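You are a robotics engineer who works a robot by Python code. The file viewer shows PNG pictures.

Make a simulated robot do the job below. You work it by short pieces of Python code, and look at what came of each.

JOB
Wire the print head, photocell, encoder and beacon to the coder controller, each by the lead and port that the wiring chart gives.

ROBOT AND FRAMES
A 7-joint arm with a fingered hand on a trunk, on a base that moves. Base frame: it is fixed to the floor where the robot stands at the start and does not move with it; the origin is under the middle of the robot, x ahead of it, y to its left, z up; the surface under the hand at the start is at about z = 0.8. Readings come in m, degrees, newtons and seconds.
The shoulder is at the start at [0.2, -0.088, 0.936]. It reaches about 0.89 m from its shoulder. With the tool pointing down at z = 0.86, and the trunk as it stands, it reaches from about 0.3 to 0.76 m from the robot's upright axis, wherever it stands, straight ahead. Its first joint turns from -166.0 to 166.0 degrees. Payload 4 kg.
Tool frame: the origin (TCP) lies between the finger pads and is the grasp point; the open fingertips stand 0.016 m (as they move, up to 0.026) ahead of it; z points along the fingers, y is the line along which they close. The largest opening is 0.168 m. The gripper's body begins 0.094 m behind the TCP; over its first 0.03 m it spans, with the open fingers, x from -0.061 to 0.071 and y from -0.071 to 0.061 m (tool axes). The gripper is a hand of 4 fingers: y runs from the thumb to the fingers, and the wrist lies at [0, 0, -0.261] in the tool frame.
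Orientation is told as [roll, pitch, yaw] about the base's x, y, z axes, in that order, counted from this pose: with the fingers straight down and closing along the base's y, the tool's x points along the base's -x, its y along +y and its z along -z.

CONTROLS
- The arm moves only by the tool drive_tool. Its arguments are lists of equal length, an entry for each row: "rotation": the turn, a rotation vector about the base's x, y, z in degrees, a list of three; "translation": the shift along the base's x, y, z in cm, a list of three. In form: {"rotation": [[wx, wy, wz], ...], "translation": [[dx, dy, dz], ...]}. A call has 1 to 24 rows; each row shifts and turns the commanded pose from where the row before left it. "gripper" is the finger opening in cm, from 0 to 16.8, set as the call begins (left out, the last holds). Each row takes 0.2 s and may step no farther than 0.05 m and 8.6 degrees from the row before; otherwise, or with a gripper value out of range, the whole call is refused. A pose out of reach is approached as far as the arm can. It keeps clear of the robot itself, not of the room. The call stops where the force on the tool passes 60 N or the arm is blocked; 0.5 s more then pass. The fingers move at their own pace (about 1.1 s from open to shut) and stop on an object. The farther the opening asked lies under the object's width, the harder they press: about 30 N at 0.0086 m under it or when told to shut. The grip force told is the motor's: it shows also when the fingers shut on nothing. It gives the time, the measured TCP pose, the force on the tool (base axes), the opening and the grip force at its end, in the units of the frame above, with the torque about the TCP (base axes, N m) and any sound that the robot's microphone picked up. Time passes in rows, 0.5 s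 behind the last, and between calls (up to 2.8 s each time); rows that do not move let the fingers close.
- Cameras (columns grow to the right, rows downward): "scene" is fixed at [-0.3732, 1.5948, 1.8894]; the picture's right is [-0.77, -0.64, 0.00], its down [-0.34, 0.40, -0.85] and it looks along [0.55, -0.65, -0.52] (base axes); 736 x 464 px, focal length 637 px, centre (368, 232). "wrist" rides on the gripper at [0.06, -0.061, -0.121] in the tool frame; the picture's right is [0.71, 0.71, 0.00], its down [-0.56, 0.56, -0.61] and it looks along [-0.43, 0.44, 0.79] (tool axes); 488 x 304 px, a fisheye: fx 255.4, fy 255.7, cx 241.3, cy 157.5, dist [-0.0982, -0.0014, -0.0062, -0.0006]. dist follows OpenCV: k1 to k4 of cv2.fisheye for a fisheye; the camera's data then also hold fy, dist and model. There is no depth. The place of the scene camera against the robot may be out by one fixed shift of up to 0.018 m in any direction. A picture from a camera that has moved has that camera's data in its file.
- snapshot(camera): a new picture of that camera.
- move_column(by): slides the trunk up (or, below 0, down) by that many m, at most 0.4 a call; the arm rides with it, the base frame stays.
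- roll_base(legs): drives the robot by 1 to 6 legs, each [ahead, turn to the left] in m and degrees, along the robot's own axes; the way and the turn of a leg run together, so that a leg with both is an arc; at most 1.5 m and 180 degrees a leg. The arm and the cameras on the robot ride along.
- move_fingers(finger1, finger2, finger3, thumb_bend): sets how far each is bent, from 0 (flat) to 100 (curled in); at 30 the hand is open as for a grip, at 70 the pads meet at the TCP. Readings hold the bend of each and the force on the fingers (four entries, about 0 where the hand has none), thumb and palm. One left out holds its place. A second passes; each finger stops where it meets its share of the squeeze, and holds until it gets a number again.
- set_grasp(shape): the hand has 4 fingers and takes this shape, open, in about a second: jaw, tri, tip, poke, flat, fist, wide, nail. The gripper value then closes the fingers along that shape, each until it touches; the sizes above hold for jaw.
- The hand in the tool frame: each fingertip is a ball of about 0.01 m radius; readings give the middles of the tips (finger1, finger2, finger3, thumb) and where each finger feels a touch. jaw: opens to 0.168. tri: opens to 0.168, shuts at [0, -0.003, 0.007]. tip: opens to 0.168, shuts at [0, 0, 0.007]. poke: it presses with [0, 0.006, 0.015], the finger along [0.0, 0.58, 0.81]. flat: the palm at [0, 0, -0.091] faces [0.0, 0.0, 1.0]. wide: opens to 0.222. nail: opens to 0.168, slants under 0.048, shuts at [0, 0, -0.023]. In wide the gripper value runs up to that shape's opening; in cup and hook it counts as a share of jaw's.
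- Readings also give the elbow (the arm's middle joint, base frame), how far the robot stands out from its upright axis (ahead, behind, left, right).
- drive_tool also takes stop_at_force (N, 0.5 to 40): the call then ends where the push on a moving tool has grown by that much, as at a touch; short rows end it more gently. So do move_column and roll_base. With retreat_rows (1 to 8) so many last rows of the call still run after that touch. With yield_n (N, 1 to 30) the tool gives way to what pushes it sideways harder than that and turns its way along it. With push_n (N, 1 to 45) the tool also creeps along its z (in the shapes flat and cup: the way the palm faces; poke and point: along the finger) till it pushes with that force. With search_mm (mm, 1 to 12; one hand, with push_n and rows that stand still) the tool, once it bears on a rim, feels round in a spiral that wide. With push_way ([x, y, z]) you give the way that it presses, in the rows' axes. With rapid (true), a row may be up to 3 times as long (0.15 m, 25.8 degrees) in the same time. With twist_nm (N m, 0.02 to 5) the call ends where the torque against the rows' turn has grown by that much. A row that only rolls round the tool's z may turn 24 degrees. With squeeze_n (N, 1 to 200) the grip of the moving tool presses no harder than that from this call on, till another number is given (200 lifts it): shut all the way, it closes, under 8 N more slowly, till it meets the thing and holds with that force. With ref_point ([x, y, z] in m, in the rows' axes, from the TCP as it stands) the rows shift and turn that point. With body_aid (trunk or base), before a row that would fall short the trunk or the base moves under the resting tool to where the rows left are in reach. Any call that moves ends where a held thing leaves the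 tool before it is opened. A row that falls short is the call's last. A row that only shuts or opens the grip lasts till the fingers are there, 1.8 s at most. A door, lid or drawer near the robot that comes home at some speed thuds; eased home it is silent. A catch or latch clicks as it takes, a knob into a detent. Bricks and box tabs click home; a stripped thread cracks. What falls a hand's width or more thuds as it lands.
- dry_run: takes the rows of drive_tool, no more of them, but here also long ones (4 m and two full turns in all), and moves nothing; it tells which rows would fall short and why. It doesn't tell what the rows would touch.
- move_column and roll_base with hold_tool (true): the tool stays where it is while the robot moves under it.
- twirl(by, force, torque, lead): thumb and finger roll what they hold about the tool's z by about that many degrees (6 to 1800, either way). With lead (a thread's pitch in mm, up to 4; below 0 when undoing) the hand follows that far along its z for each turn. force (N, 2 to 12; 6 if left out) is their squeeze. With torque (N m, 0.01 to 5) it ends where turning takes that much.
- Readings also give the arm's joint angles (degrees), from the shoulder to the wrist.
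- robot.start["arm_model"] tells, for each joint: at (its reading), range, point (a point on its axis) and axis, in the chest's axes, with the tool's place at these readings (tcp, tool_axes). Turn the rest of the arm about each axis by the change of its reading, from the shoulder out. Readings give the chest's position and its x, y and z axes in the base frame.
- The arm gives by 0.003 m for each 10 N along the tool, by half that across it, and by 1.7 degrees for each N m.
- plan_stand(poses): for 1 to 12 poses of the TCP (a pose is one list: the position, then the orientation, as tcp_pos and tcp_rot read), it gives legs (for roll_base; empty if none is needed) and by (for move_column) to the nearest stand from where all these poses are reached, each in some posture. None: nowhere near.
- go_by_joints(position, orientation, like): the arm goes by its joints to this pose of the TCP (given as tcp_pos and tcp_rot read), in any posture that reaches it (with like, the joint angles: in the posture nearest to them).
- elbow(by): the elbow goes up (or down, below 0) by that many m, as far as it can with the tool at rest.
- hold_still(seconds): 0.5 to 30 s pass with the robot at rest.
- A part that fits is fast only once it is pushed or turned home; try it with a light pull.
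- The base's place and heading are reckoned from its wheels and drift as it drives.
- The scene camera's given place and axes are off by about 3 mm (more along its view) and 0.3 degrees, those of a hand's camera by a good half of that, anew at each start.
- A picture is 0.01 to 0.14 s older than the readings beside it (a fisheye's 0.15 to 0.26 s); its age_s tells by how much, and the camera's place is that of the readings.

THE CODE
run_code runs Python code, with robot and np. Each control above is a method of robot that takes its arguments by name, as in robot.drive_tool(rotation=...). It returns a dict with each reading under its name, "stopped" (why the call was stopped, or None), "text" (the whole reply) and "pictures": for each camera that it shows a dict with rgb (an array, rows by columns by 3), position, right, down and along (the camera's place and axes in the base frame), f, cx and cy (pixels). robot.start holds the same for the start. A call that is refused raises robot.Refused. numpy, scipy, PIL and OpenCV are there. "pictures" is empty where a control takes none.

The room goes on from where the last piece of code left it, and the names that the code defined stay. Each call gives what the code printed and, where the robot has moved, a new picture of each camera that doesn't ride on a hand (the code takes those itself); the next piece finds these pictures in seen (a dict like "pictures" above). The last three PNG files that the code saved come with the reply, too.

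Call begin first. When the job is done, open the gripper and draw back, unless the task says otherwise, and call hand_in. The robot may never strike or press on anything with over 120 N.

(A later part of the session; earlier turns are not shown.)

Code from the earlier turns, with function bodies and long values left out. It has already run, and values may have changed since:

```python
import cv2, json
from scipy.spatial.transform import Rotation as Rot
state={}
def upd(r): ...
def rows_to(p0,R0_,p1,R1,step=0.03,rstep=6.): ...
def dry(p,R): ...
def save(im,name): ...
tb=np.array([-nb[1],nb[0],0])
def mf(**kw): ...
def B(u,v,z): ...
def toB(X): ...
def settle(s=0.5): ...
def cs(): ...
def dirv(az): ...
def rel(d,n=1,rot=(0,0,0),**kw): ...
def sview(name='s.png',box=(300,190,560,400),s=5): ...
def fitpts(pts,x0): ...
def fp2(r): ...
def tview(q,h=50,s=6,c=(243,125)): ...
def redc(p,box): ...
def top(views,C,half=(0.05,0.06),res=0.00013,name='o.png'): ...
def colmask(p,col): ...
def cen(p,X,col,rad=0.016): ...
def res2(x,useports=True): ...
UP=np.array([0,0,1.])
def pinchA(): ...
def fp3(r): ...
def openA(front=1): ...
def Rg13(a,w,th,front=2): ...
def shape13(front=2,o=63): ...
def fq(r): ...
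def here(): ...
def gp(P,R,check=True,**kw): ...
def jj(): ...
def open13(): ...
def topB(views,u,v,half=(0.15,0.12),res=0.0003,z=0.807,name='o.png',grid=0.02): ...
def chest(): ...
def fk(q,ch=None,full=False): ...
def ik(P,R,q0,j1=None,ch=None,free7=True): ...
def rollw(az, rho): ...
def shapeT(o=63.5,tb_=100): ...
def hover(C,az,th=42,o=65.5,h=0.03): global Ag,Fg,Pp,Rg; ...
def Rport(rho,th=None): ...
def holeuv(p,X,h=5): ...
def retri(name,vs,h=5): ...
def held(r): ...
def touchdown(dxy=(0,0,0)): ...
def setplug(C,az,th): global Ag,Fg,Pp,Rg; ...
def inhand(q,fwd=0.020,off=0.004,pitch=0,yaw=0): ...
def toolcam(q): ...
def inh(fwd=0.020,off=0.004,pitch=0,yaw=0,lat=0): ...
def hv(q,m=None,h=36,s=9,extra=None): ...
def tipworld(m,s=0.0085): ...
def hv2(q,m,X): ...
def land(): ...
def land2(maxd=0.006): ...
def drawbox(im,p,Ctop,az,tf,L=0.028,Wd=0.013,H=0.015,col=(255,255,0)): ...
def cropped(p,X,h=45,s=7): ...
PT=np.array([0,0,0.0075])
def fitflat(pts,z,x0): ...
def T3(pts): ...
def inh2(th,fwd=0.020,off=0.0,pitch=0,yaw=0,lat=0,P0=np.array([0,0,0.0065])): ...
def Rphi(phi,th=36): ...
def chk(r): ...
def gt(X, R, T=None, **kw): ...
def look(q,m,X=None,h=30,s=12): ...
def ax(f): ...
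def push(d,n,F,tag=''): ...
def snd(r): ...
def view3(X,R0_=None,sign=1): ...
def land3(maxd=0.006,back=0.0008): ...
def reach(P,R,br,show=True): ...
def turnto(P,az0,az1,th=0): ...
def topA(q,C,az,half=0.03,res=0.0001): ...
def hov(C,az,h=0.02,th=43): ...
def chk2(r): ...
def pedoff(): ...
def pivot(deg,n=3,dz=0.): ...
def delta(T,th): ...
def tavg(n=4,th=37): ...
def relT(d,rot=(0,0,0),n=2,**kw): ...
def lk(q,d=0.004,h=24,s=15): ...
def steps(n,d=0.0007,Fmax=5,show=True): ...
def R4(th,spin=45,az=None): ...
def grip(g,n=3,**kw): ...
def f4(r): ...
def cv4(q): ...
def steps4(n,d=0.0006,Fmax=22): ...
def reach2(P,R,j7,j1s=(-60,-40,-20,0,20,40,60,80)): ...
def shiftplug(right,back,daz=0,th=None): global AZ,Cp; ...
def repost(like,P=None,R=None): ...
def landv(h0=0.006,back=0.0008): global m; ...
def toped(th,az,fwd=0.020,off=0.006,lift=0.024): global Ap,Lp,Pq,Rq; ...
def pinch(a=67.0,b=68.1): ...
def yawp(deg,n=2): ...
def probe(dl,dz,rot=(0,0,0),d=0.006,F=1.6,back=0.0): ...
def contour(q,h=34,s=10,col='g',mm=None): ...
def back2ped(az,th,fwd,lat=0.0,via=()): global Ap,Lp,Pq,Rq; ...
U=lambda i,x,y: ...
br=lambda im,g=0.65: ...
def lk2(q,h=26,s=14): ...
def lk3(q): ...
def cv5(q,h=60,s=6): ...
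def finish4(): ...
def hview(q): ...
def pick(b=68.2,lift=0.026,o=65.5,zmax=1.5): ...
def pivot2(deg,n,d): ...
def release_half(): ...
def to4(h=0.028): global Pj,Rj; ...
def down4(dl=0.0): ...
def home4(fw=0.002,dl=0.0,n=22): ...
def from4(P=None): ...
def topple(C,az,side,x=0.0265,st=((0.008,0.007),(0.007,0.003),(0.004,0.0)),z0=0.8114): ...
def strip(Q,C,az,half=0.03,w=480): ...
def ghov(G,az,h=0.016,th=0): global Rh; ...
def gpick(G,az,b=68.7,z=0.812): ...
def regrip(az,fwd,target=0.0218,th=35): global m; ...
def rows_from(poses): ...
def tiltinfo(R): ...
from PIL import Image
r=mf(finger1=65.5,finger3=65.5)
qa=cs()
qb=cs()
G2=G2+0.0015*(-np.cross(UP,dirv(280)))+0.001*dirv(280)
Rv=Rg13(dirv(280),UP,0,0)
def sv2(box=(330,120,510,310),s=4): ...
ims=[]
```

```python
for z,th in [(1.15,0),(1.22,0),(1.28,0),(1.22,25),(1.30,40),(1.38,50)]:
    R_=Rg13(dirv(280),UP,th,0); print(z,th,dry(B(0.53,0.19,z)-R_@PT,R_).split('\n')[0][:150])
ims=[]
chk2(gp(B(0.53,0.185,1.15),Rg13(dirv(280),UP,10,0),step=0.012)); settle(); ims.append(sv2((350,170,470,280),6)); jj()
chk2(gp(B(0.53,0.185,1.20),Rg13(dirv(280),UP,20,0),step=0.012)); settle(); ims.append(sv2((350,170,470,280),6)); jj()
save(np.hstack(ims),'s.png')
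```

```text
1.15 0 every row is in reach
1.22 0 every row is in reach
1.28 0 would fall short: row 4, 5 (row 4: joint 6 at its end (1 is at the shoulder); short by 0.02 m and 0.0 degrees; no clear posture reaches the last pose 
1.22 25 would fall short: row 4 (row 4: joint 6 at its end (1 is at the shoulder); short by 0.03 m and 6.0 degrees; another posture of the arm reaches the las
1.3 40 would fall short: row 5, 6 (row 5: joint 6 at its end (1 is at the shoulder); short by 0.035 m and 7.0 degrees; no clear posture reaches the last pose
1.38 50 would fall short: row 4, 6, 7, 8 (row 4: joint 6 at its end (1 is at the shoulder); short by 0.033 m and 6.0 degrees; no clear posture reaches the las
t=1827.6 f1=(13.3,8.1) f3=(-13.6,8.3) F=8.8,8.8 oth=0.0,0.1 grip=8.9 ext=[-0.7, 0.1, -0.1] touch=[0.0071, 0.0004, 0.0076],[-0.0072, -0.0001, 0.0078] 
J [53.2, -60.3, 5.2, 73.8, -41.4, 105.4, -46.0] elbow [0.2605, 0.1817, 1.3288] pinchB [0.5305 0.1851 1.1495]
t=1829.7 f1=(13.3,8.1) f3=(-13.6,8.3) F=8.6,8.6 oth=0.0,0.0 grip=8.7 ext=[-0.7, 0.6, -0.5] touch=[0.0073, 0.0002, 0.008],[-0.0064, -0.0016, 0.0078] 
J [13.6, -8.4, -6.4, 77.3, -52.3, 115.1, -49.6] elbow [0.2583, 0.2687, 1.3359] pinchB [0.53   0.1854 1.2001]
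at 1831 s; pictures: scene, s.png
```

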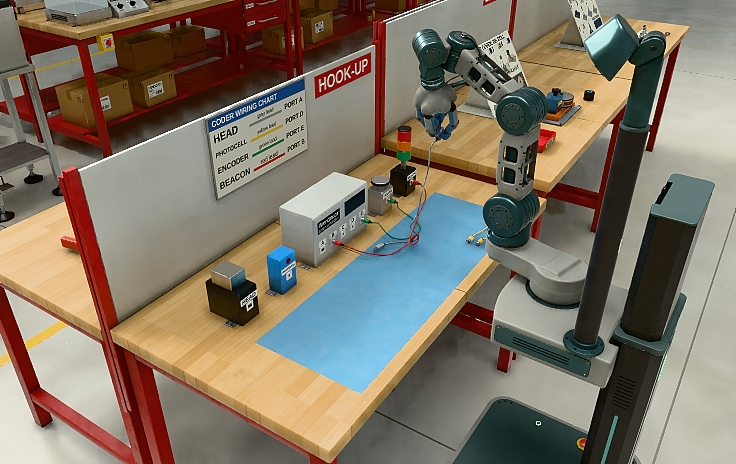

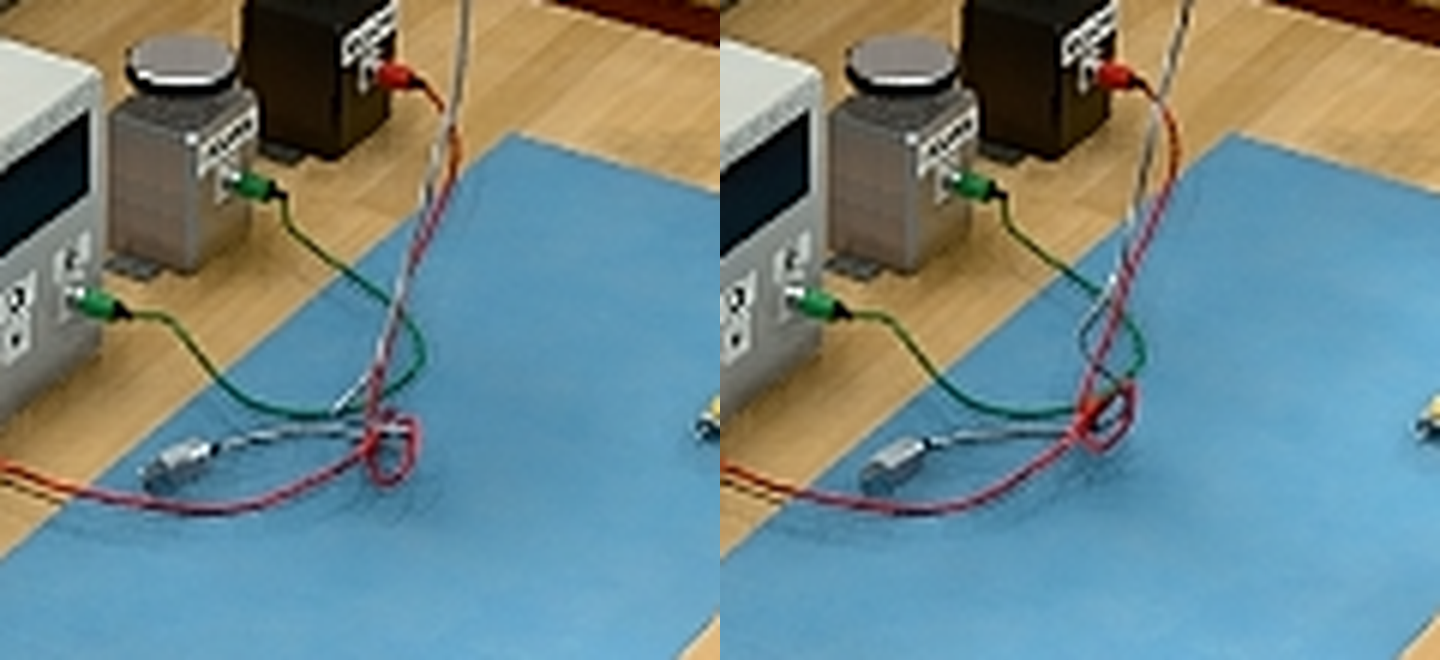

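```python
def Rlean(az,th,lean): return Rot.from_rotvec(-np.radians(lean)*tb).as_matrix()@Rg13(dirv(az),UP,th,0)
print(Rlean(280,0,25)[:,2])
ims=[]
chk2(gp(B(0.54,0.185,1.21),Rlean(280,3,15),step=0.012,rstep=5)); jj()
chk2(gp(B(0.54,0.185,1.25),Rlean(280,0,25),step=0.012,rstep=5)); settle(); ims.append(sv2((350,170,470,280),6)); jj()
chk2(gp(B(0.54,0.185,1.29),Rlean(280,0,32),step=0.012,rstep=5)); settle(); ims.append(sv2((350,170,470,280),6)); jj()
save(np.hstack(ims),'s.png')
```

```text
[ 0.4198  0.0486 -0.9063]
t=1832.3 f1=(13.3,8.1) f3=(-13.6,8.3) F=8.7,8.6 oth=0.0,0.0 grip=9.1 ext=[0.8, -0.3, -0.4] touch=[0.0072, 0.0, 0.0082],[-0.0063, 0.0002, 0.0085] 
J [30.1, -25.6, -17.4, 85.6, -16.7, 96.9, -81.3] elbow [0.1963, 0.2216, 1.3301] pinchB [0.5398 0.1848 1.2099]
t=1833.9 f1=(13.3,8.1) f3=(-13.6,8.3) F=8.8,8.6 oth=0.0,0.0 grip=9.2 ext=[0.3, 0.1, -0.2] touch=[0.0077, 0.0, 0.0083],[-0.0076, -0.0001, 0.0079] 
J [38.0, -38.8, -21.1, 83.2, -4.5, 92.9, -88.0] elbow [0.1714, 0.1977, 1.3259] pinchB [0.5408 0.1851 1.2507]
t=1836.3 f1=(13.3,8.1) f3=(-13.6,8.3) F=8.9,8.5 oth=0.0,0.1 grip=8.4 ext=[-0.8, 0.1, 0.1] touch=[0.0076, 0.0001, 0.0082],[-0.007, -0.0004, 0.0078] 
J [37.7, -38.4, -23.0, 78.3, -5.0, 92.7, -87.8] elbow [0.1628, 0.1992, 1.3244] pinchB [0.5395 0.1845 1.2892]
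at 1837 s; pictures: scene, s.png
```

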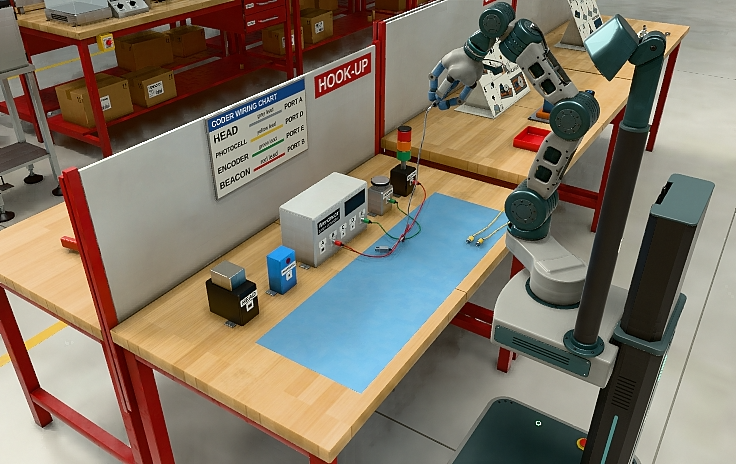

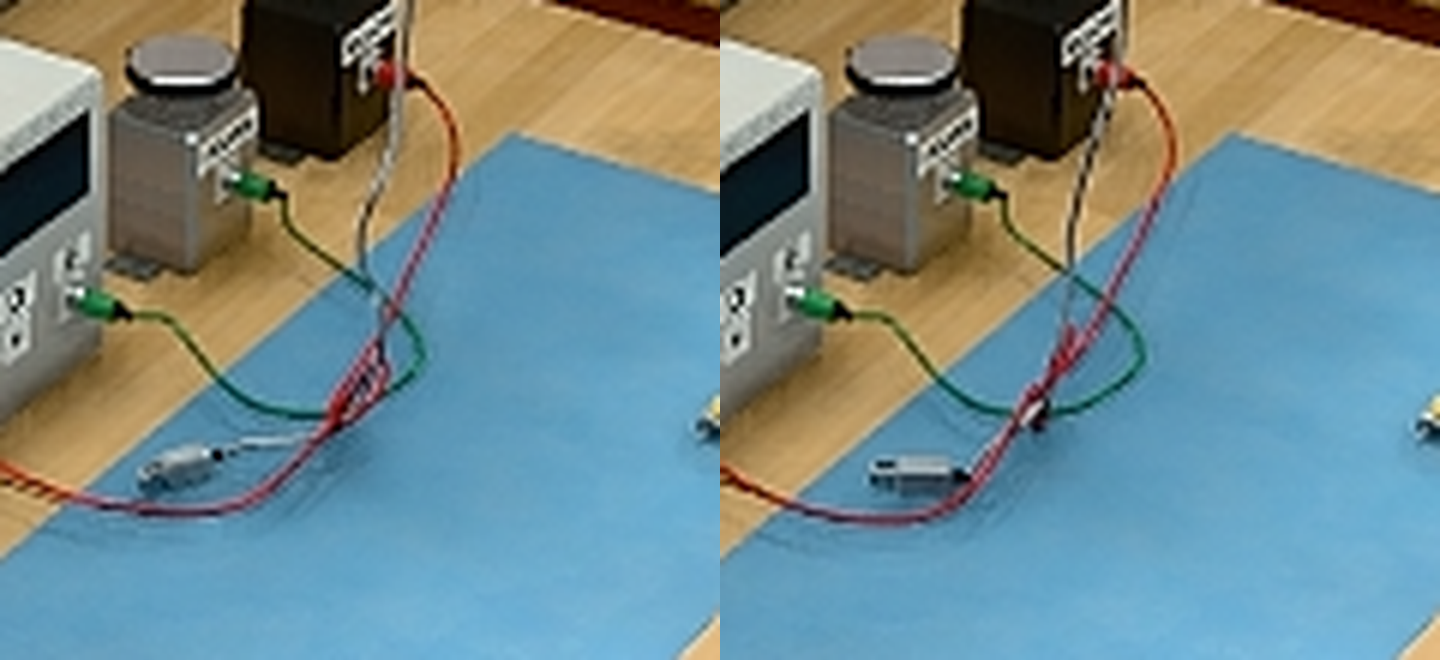

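```python
ims=[]
r=gp(B(0.54,0.185,1.33),Rlean(280,0,38),step=0.01,rstep=5); chk2(r); settle(1); ims.append(sv2((350,170,470,280),6)); jj()
r=gp(B(0.54,0.185,1.37),Rlean(280,0,44),step=0.01,rstep=5); chk2(r); r=settle(1); print(r['mean force']); ims.append(sv2((350,170,470,280),6)); jj()
save(np.hstack(ims),'s.png')
q=cs(); save(cv2.resize(q['rgb'],None,fx=2,fy=2,interpolation=cv2.INTER_CUBIC),'w.png')
```

```text
t=1838.5 f1=(13.3,8.1) f3=(-13.6,8.3) F=8.8,8.6 oth=0.0,0.0 grip=8.9 ext=[0.4, 0.1, -0.4] touch=[0.0073, -0.0007, 0.0082],[-0.0068, -0.0004, 0.0081] 
J [36.8, -36.9, -22.7, 71.1, -5.9, 93.7, -87.8] elbow [0.1644, 0.201, 1.3236] pinchB [0.5404 0.1849 1.3319]
t=1841.5 f1=(13.3,8.1) f3=(-13.6,8.3) F=9.2,8.7 oth=0.0,0.1 grip=8.5 ext=[0.1, 0.3, -0.1] touch=[0.007, -0.0004, 0.0078],[-0.0075, -0.0002, 0.0085] 
[0.04, -0.22, -0.7]
J [37.3, -38.0, -22.3, 64.7, -4.8, 93.5, -88.3] elbow [0.1663, 0.1973, 1.327] pinchB [0.5403 0.1848 1.3693]
at 1844 s; pictures: scene, s.png, w.png
```

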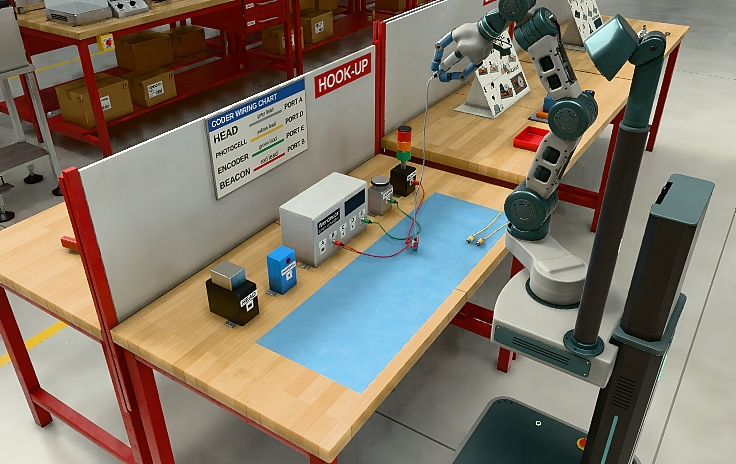

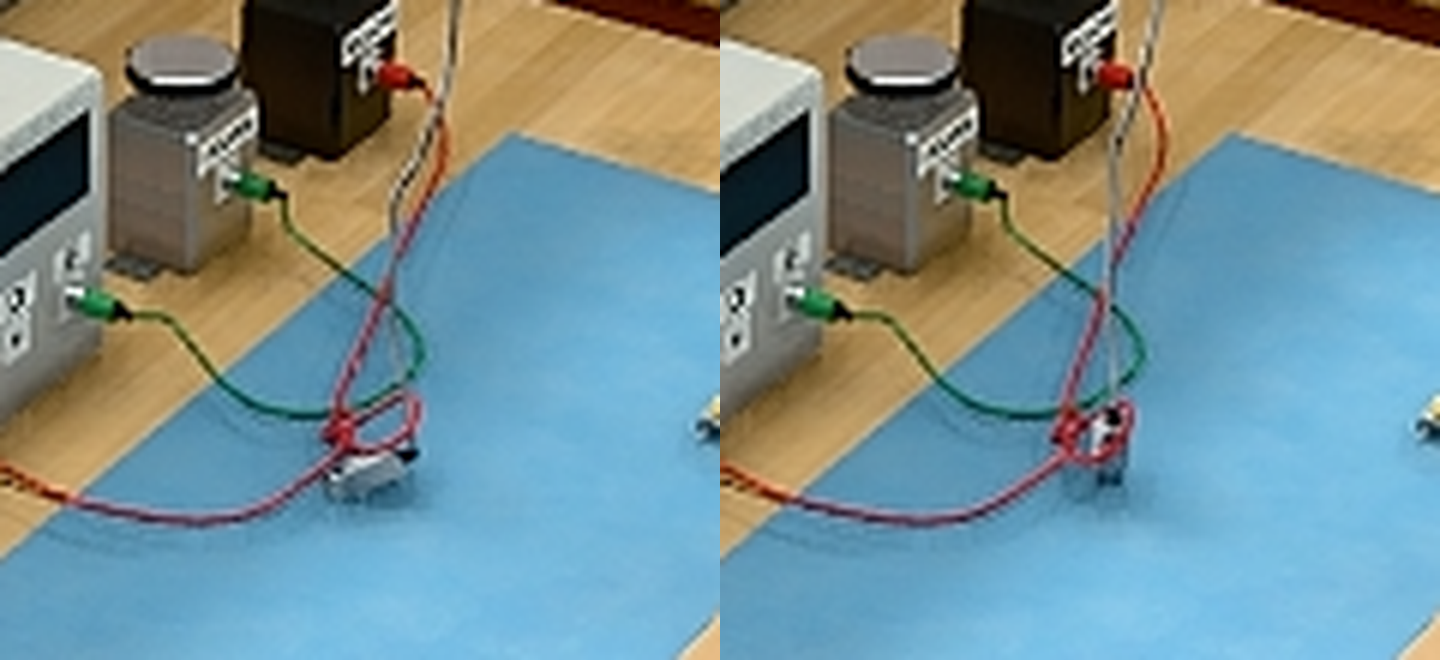

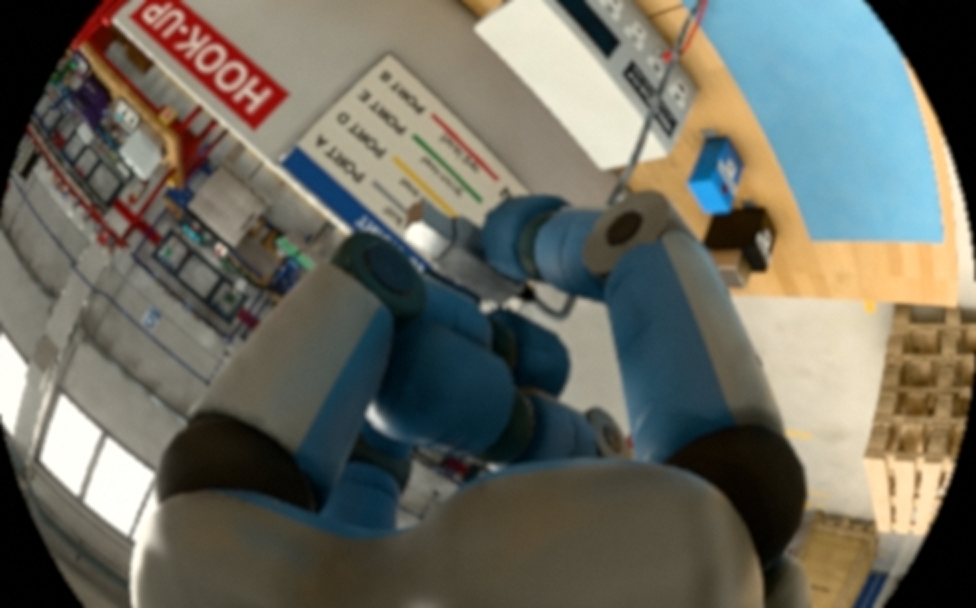

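```python
ims=[]
r=gp(B(0.546,0.188,1.395),Rlean(280,0,47),step=0.006,rstep=5); chk2(r); settle(1); ims.append(sv2((370,190,450,270),8)); jj()
r=gp(B(0.55,0.19,1.425),Rlean(280,0,51),step=0.006,rstep=5); chk2(r); r=settle(1); print(r['mean force']); ims.append(sv2((370,190,450,270),8)); jj()
save(np.hstack(ims),'s.png')
```

```text
t=1848.3 f1=(13.3,8.1) f3=(-13.6,8.3) F=9.3,9.1 oth=0.1,0.1 grip=9.5 ext=[0.0, -0.1, 0.1] touch=[0.0073, 0.0004, 0.0077],[-0.0071, -0.0008, 0.0084] 
J [36.3, -37.4, -19.5, 57.5, -4.5, 94.8, -88.3] elbow [0.1784, 0.202, 1.3275] pinchB [0.5466 0.1879 1.3942]
t=1851.6 f1=(13.3,8.1) f3=(-13.6,8.3) F=9.6,8.9 oth=0.0,0.0 grip=8.6 ext=[-0.8, 0.5, 0.5] touch=[0.007, 0.0003, 0.0077],[-0.0072, 0.0003, 0.008] 
[-0.06, -0.12, -0.69]
J [34.8, -35.8, -15.8, 47.5, -4.5, 97.1, -88.1] elbow [0.1992, 0.2075, 1.335] pinchB [0.55   0.1903 1.4249]
at 1853 s; pictures: scene, s.png
```

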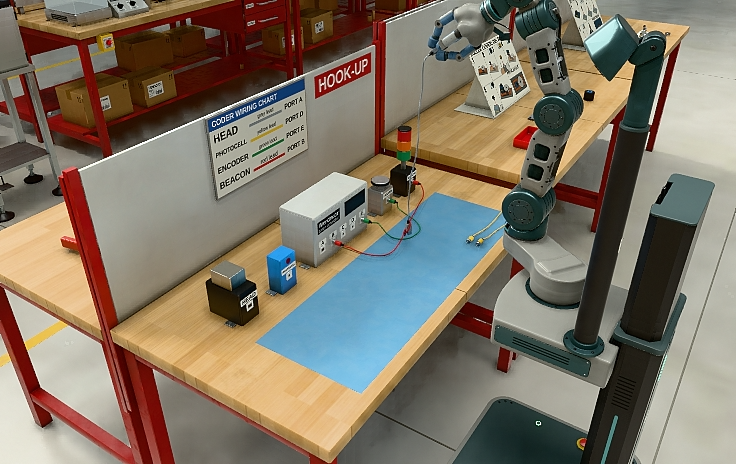

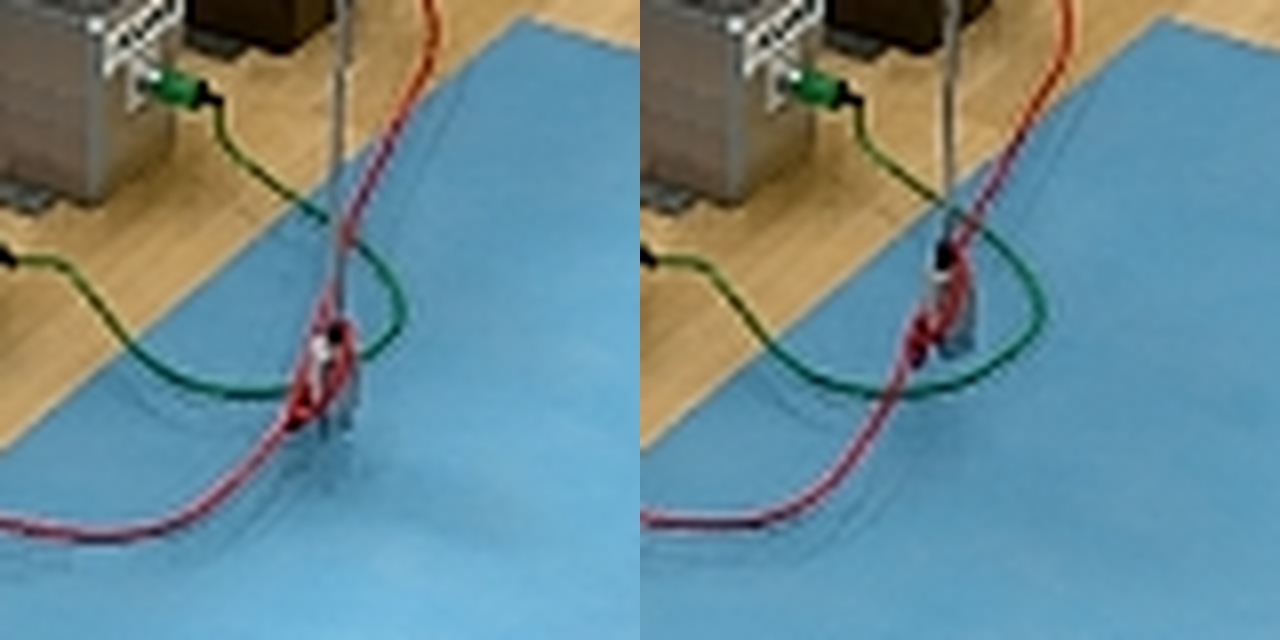

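```python
ims=[]; bx=(380,205,440,265)
r=gp(B(0.55,0.19,1.362),Rlean(280,0,45),step=0.008,rstep=5); chk2(r); settle(1); ims.append(sv2(bx,9))
r=gp(B(0.572,0.205,1.362),Rlean(280,0,45),step=0.004,rstep=5); chk2(r); settle(1); ims.append(sv2(bx,9))
r=gp(B(0.585,0.213,1.385),Rlean(280,0,47),step=0.004,rstep=5); chk2(r); settle(1); ims.append(sv2(bx,9)); jj()
save(np.hstack(ims),'s.png')
```

```text
t=1858.3 f1=(13.3,8.1) f3=(-13.6,8.3) F=9.4,9.0 oth=0.0,0.0 grip=9.2 ext=[-0.4, 0.5, 0.4] touch=[0.0064, 0.0, 0.0077],[-0.0066, 0.0002, 0.0077] 
t=1861.2 f1=(13.3,8.1) f3=(-13.6,8.3) F=9.3,9.3 oth=0.1,0.0 grip=8.8 ext=[1.0, 0.3, -0.8] touch=[0.0061, -0.0002, 0.0078],[-0.0071, 0.0002, 0.008] 
t=1864.2 f1=(13.3,8.1) f3=(-13.6,8.3) F=9.3,9.0 oth=0.1,0.1 grip=9.0 ext=[0.0, 0.1, -0.5] touch=[0.0072, 0.0006, 0.0085],[-0.007, -0.0001, 0.0081] 
J [28.2, -28.8, -16.3, 57.6, -9.8, 91.9, -83.2] elbow [0.2026, 0.2235, 1.3323] pinchB [0.5856 0.2136 1.3853]
at 1865 s; pictures: scene, s.png
```

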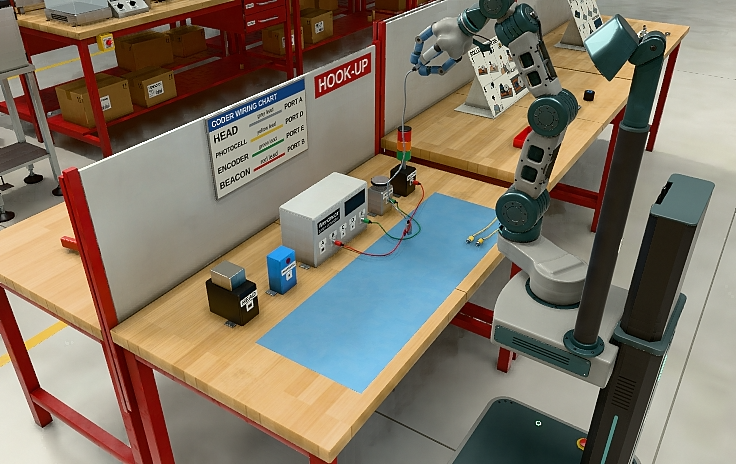

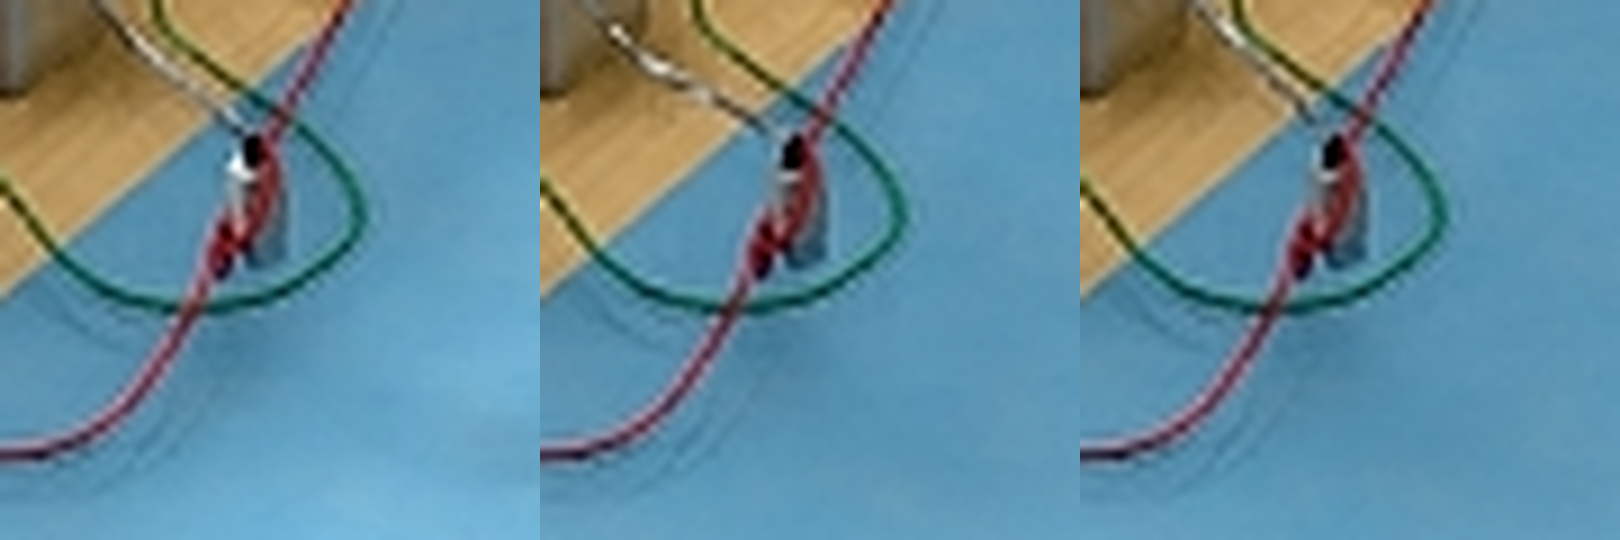

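```python
ims=[]; bx=(375,185,445,265)
r=gp(B(0.565,0.197,1.425),Rlean(280,0,52),step=0.008,rstep=5); chk2(r); r=settle(1); print(r['mean force']); ims.append(sv2(bx,8))
r=gp(B(0.565,0.197,1.445),Rlean(280,0,56),step=0.005,rstep=5); chk2(r); r=settle(1); print(r['mean force']); ims.append(sv2(bx,8))
r=gp(B(0.565,0.197,1.47),Rlean(280,0,60),step=0.005,rstep=5); chk2(r); r=settle(1); print(r['mean force']); ims.append(sv2(bx,8)); jj()
save(np.hstack(ims),'s.png')
```

```text
t=1866.9 f1=(13.3,8.1) f3=(-13.6,8.3) F=9.5,8.9 oth=0.0,0.0 grip=9.1 ext=[-0.2, -0.9, 0.9] touch=[0.0069, 0.0003, 0.0087],[-0.0069, 0.0003, 0.008] 
[-0.03, -0.02, -0.51]
t=1870.0 f1=(13.3,8.1) f3=(-13.6,8.3) F=9.4,9.1 oth=0.1,0.0 grip=9.1 ext=[-1.0, -0.3, 0.1] touch=[0.007, -0.0006, 0.0077],[-0.007, 0.0002, 0.0077] 
[0.11, -0.2, -0.25]
t=1873.1 f1=(13.3,8.1) f3=(-13.6,8.3) F=9.4,9.1 oth=0.1,0.1 grip=9.0 ext=[-0.4, 0.5, -1.1] touch=[0.0068, 0.0006, 0.0083],[-0.0071, -0.0008, 0.0078] 
[0.12, -0.06, -0.28]
J [32.6, -33.2, -13.7, 41.0, -5.9, 92.6, -87.1] elbow [0.2081, 0.2137, 1.3307] pinchB [0.5659 0.1975 1.4694]
at 1874 s; pictures: scene, s.png
```

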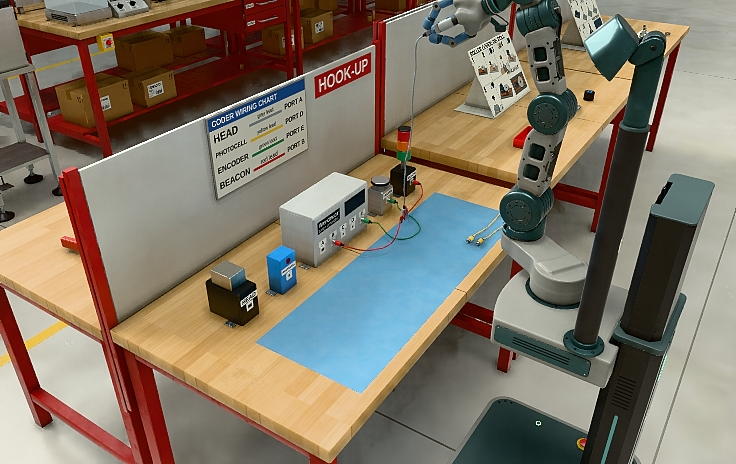

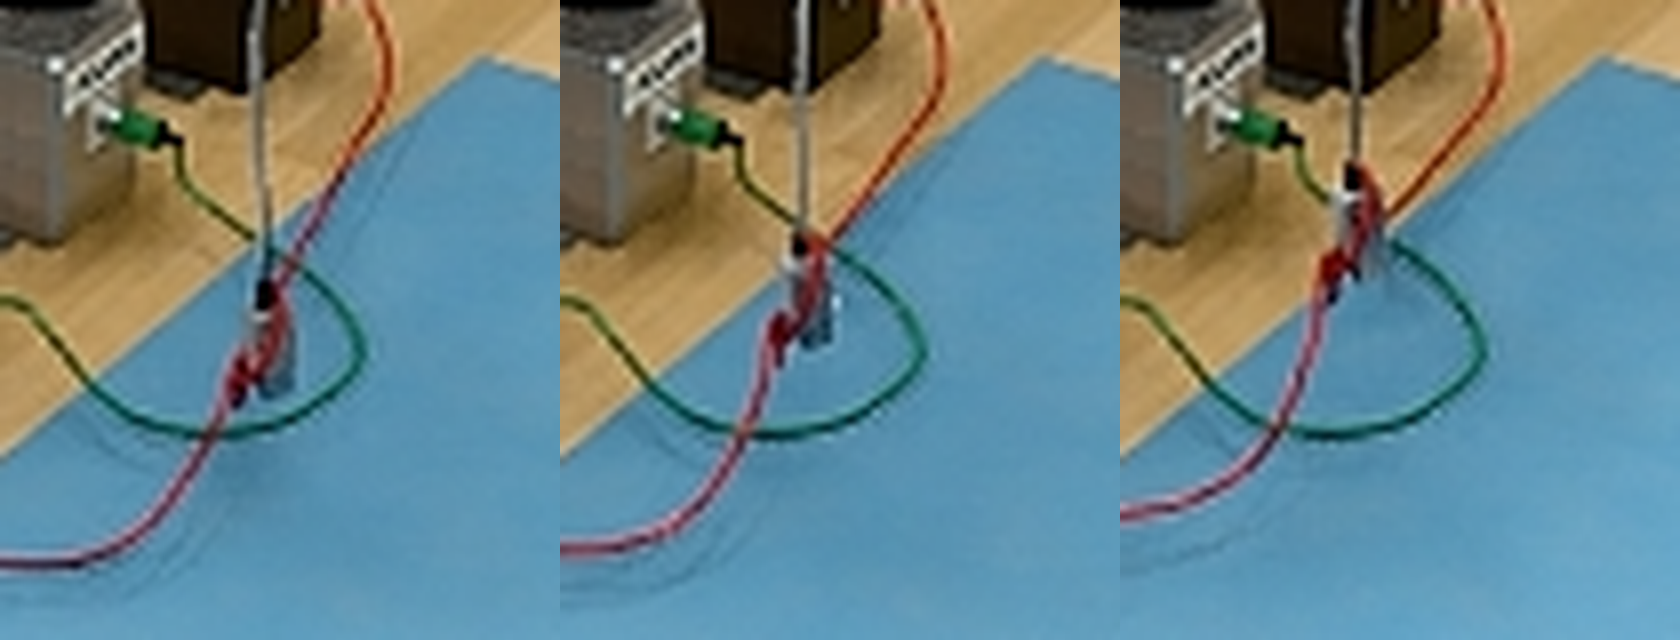

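```python
def path(pts,step=0.008,rstep=5,**kw):
    p,R=state['p'].copy(),state['R'].copy(); RO=[];TR=[]
    for P,R2 in pts:
        T=np.array(P)-R2@PT; ro,tr=rows_to(p,R,T,R2,step,rstep); RO+=list(ro);TR+=list(tr); p,R=T,R2
    for i in range(0,len(RO),24):
        r=upd(robot.drive_tool(rotation=RO[i:i+24],translation=TR[i:i+24],**kw))
        if r['stopped']: print('stopped',r['stopped']); break
    return r
ims=[]; bx=(375,205,445,275)
r=path([(B(0.565,0.197,1.476),Rlean(280,0,60)),(B(0.555,0.19,1.37),Rlean(280,0,46)),(B(0.52,0.185,1.345),Rlean(280,0,43))],step=0.008); chk2(r); ims.append(sv2(bx,8)); settle(1); ims.append(sv2(bx,8)); jj()
save(np.hstack(ims),'s.png')
```

```text
t=1878.9 f1=(13.3,8.1) f3=(-13.6,8.3) F=9.4,9.2 oth=0.1,0.0 grip=9.0 ext=[-0.3, 0.3, -0.4] touch=[0.0072, 0.0, 0.0084],[-0.0066, 0.0, 0.0079] 
J [36.3, -36.5, -29.3, 74.7, -4.2, 91.9, -88.8] elbow [0.137, 0.1985, 1.3172] pinchB [0.5177 0.1842 1.3453]
at 1880 s; pictures: scene, s.png
```

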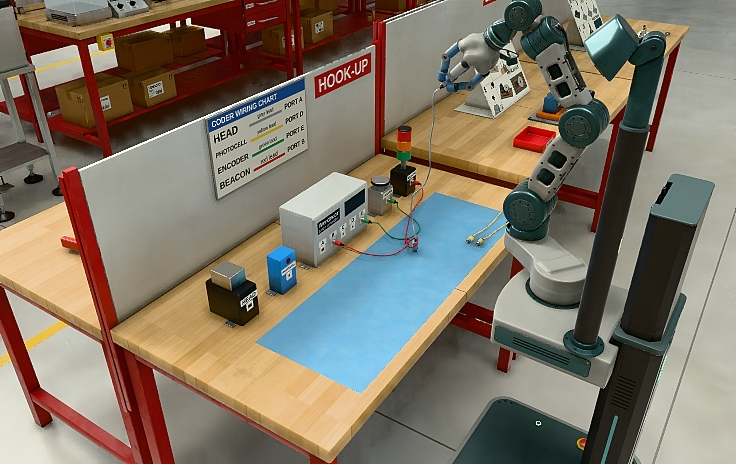

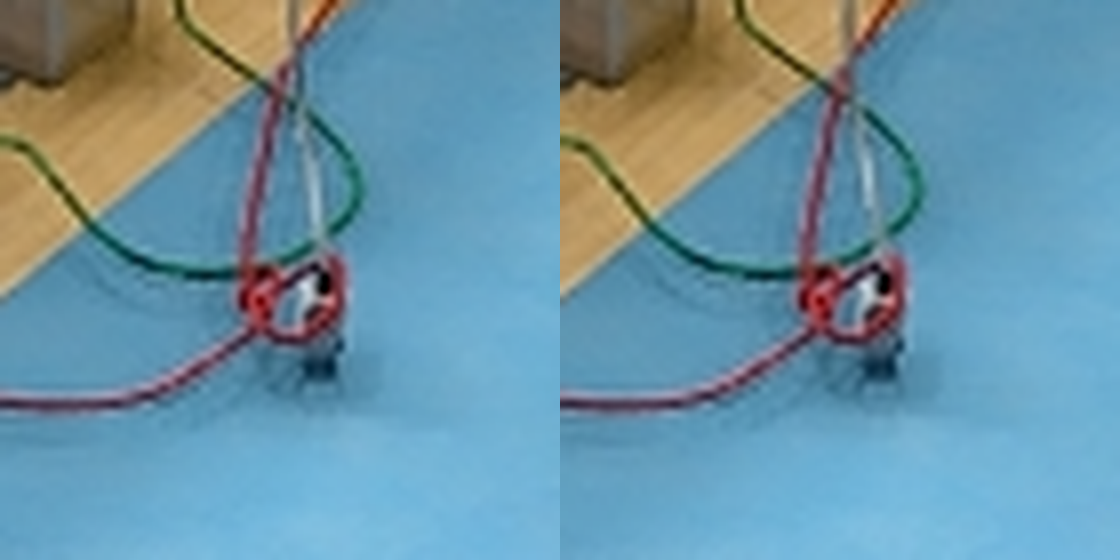

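```python
sc=robot.snapshot(camera='scene')['pictures']['scene']
def sray(px,z):
    d=np.array(sc['along'])+(px[0]-sc['cx'])/sc['f']*np.array(sc['right'])+(px[1]-sc['cy'])/sc['f']*np.array(sc['down']); p=np.array(sc['position']); return toB(p+d*(z-p[2])/d[2])
print(sray((415,251.5),0.8),sray((407.3,242.3),0.825),sray((415.3,240),0.845))
ims=[]
r=path([(B(0.56,0.19,1.35),Rlean(280,0,44))],step=0.005); chk2(r); ims.append(sv2(bx,7))
r=path([(B(0.60,0.20,1.355),Rlean(280,0,45))],step=0.005); chk2(r); ims.append(sv2(bx,7))
r=path([(B(0.62,0.205,1.368),Rlean(280,0,46))],step=0.004); chk2(r); ims.append(sv2(bx,7)); jj()
save(np.hstack(ims),'s.png')
```

```text
[0.5968 0.1661 0.8   ] [0.6244 0.1676 0.825 ] [0.5953 0.1703 0.845 ]
t=1882.4 f1=(13.3,8.1) f3=(-13.6,8.3) F=9.4,9.1 oth=0.1,0.0 grip=9.4 ext=[0.8, 0.0, -0.1] touch=[0.0067, 0.0002, 0.0075],[-0.0072, 0.0, 0.0076] 
t=1884.7 f1=(13.3,8.1) f3=(-13.6,8.3) F=9.3,9.1 oth=0.0,0.0 grip=8.9 ext=[-0.1, 0.3, 0.1] touch=[0.0069, -0.0002, 0.008],[-0.0069, -0.001, 0.0078] 
t=1886.3 f1=(13.3,8.1) f3=(-13.6,8.3) F=9.3,9.1 oth=0.0,0.0 grip=9.7 ext=[-0.4, -0.6, 0.3] touch=[0.0074, 0.0004, 0.0083],[-0.007, -0.0009, 0.0078] 
J [29.0, -28.7, -12.5, 58.9, -6.1, 87.7, -87.4] elbow [0.2185, 0.2256, 1.331] pinchB [0.6201 0.2037 1.3705]
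at 1887 s; pictures: scene, s.png
```

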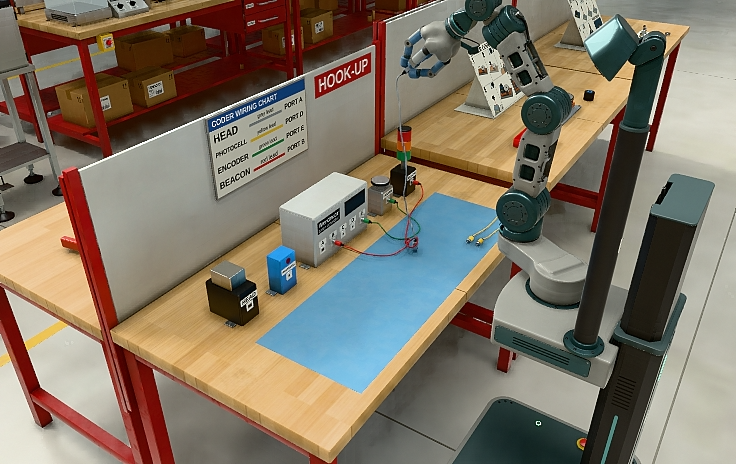

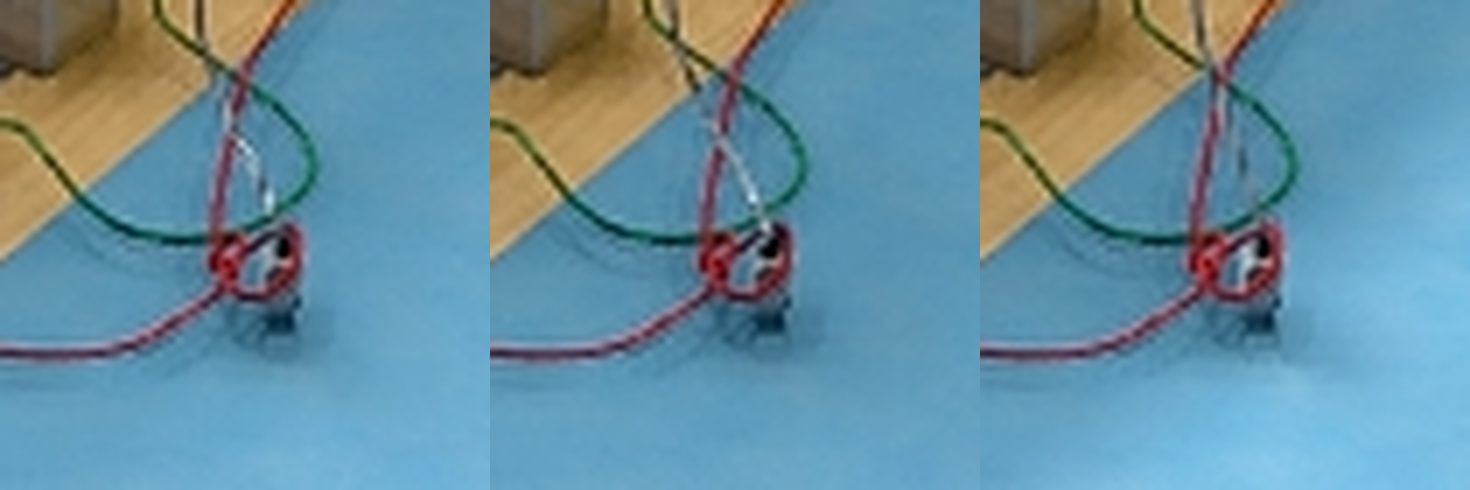

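```python
ims=[]
r=path([(B(0.66,0.21,1.368),Rlean(280,0,50))],step=0.005); chk2(r); ims.append(sv2(bx,7))
r=path([(B(0.675,0.21,1.378),Rlean(280,0,52))],step=0.003); chk2(r); ims.append(sv2(bx,7))
r=path([(B(0.675,0.21,1.395),Rlean(280,0,54))],step=0.003); chk2(r); ims.append(sv2(bx,7)); jj()
save(np.hstack(ims),'s.png')
```

```text
t=1890.7 f1=(13.3,8.1) f3=(-13.6,8.3) F=9.3,9.1 oth=0.1,0.1 grip=8.7 ext=[-0.4, -0.7, 0.3] touch=[0.0067, 0.0005, 0.0079],[-0.0061, 0.0, 0.0084] 
t=1892.9 f1=(13.3,8.1) f3=(-13.6,8.3) F=9.6,9.0 oth=0.0,0.0 grip=9.0 ext=[-1.5, 0.1, -0.2] touch=[0.007, -0.0003, 0.0077],[-0.007, 0.001, 0.0081] 
t=1894.9 f1=(13.3,8.1) f3=(-13.6,8.3) F=9.3,9.2 oth=0.1,0.0 grip=9.8 ext=[0.5, 0.0, 0.3] touch=[0.0075, 0.0002, 0.0077],[-0.0067, -0.0009, 0.0084] 
J [25.5, -23.8, -6.7, 53.4, -8.0, 79.5, -86.8] elbow [0.2511, 0.2372, 1.3325] pinchB [0.6752 0.2123 1.3963]
at 1895 s; pictures: scene, s.png
```

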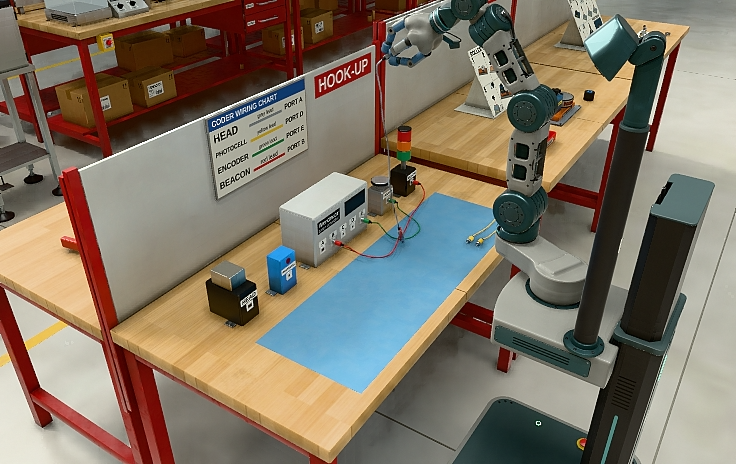

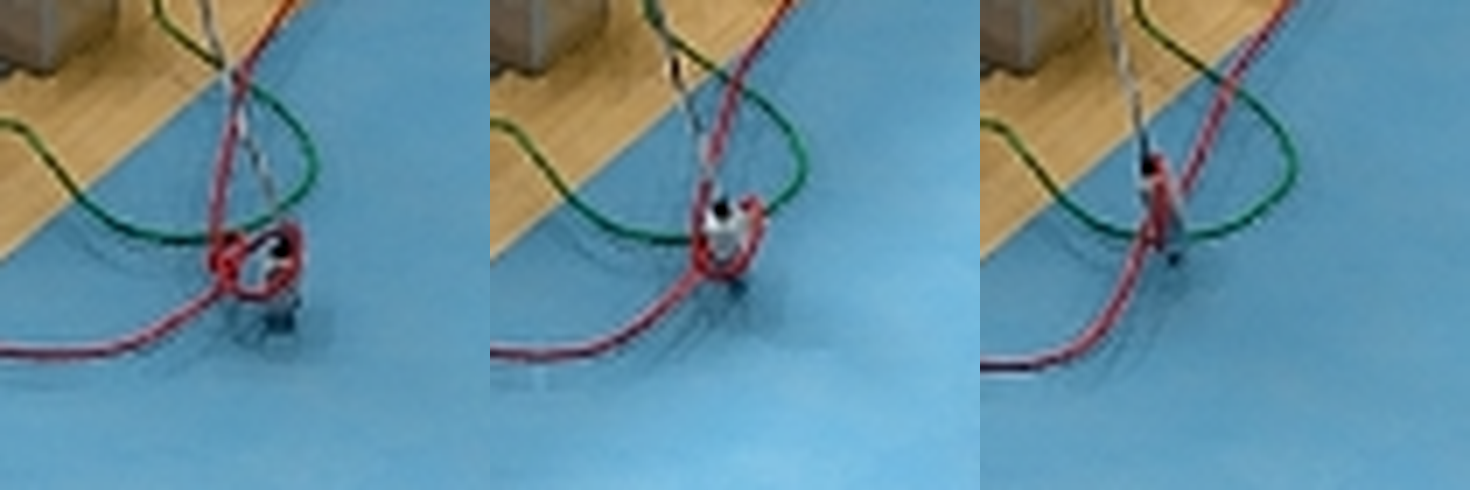

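```python
ims=[]; bx=(385,215,435,265)
r=path([(B(0.675,0.21,1.399),Rlean(280,0,54)),(B(0.66,0.21,1.378),Rlean(280,0,52))],step=0.004); chk2(r); ims.append(sv2(bx,10))
r=path([(B(0.64,0.205,1.37),Rlean(280,0,50))],step=0.004); chk2(r); ims.append(sv2(bx,10))
r=path([(B(0.62,0.20,1.372),Rlean(280,0,48))],step=0.004); chk2(r); ims.append(sv2(bx,10)); jj()
save(np.hstack(ims),'s.png')
```

```text
t=1900.1 f1=(13.3,8.1) f3=(-13.6,8.3) F=9.2,9.1 oth=0.0,0.1 grip=9.5 ext=[-0.4, -0.5, -0.9] touch=[0.0072, 0.0002, 0.0087],[-0.0073, -0.0005, 0.0074] 
t=1902.2 f1=(13.3,8.1) f3=(-13.6,8.3) F=9.4,9.1 oth=0.1,0.0 grip=8.9 ext=[0.4, -0.3, 0.2] touch=[0.0077, 0.0, 0.008],[-0.0066, 0.0002, 0.008] 
t=1903.9 f1=(13.3,8.1) f3=(-13.6,8.3) F=9.3,9.2 oth=0.0,0.0 grip=9.3 ext=[-0.4, 0.8, -0.3] touch=[0.007, 0.0002, 0.0074],[-0.0073, 0.0006, 0.0079] 
J [30.4, -29.4, -13.7, 60.9, -8.2, 85.1, -85.7] elbow [0.2137, 0.2201, 1.3303] pinchB [0.6204 0.1994 1.3719]
at 1904 s; pictures: scene, s.png
```

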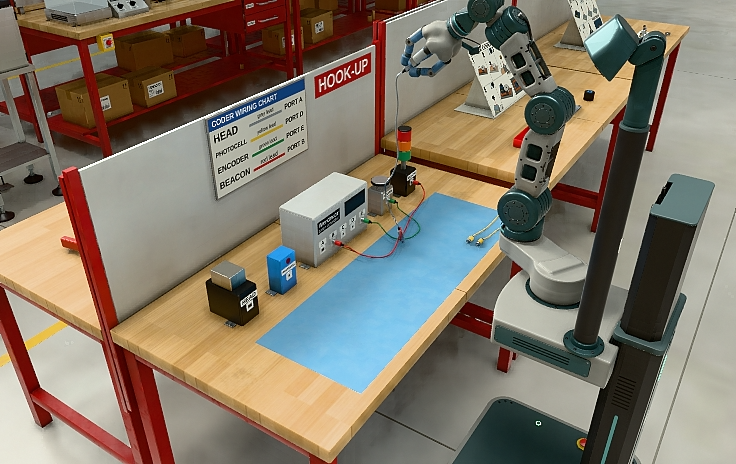

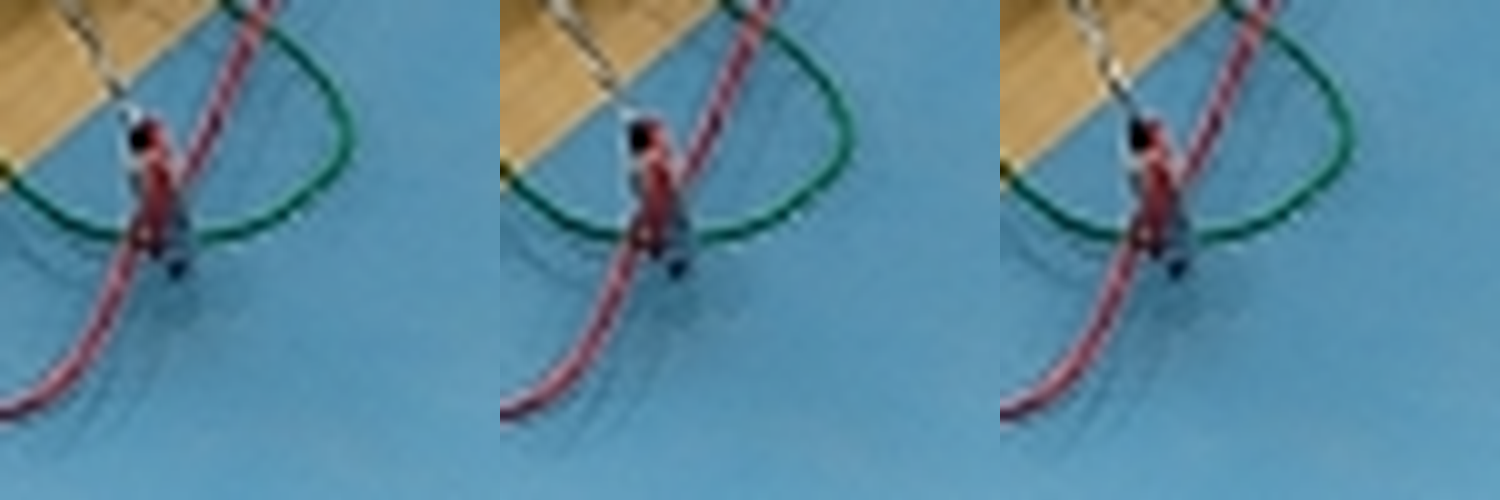

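```python
ims=[]
r=path([(B(0.60,0.20,1.42),Rlean(280,0,52)),(B(0.56,0.19,1.425),Rlean(280,0,52)),(B(0.55,0.19,1.37),Rlean(280,0,46)),(B(0.53,0.185,1.35),Rlean(280,0,43))],step=0.009); chk2(r); ims.append(sv2(bx,10))
r=path([(B(0.66,0.21,1.366),Rlean(280,0,50))],step=0.01); chk2(r); ims.append(sv2(bx,10))
r=path([(B(0.67,0.21,1.373),Rlean(280,0,51))],step=0.003); chk2(r); ims.append(sv2(bx,10)); jj()
save(np.hstack(ims),'s.png')
```

```text
t=1909.5 f1=(13.3,8.1) f3=(-13.6,8.3) F=9.4,9.2 oth=0.0,0.1 grip=9.4 ext=[0.9, 0.1, -0.4] touch=[0.0068, -0.0006, 0.0079],[-0.0067, 0.0006, 0.008] 
t=1913.1 f1=(13.3,8.1) f3=(-13.6,8.3) F=9.5,9.1 oth=0.0,0.1 grip=8.8 ext=[0.2, -0.3, 0.0] touch=[0.0066, -0.0003, 0.0087],[-0.0068, -0.0007, 0.0084] 
t=1914.7 f1=(13.3,8.1) f3=(-13.6,8.3) F=9.4,9.1 oth=0.0,0.0 grip=9.5 ext=[0.6, -1.0, -0.5] touch=[0.0073, -0.0002, 0.0082],[-0.0067, -0.0002, 0.0086] 
J [25.5, -23.7, -9.4, 60.2, -7.3, 78.4, -87.1] elbow [0.2378, 0.2351, 1.3367] pinchB [0.6717 0.2094 1.3724]
at 1915 s; pictures: scene, s.png
```

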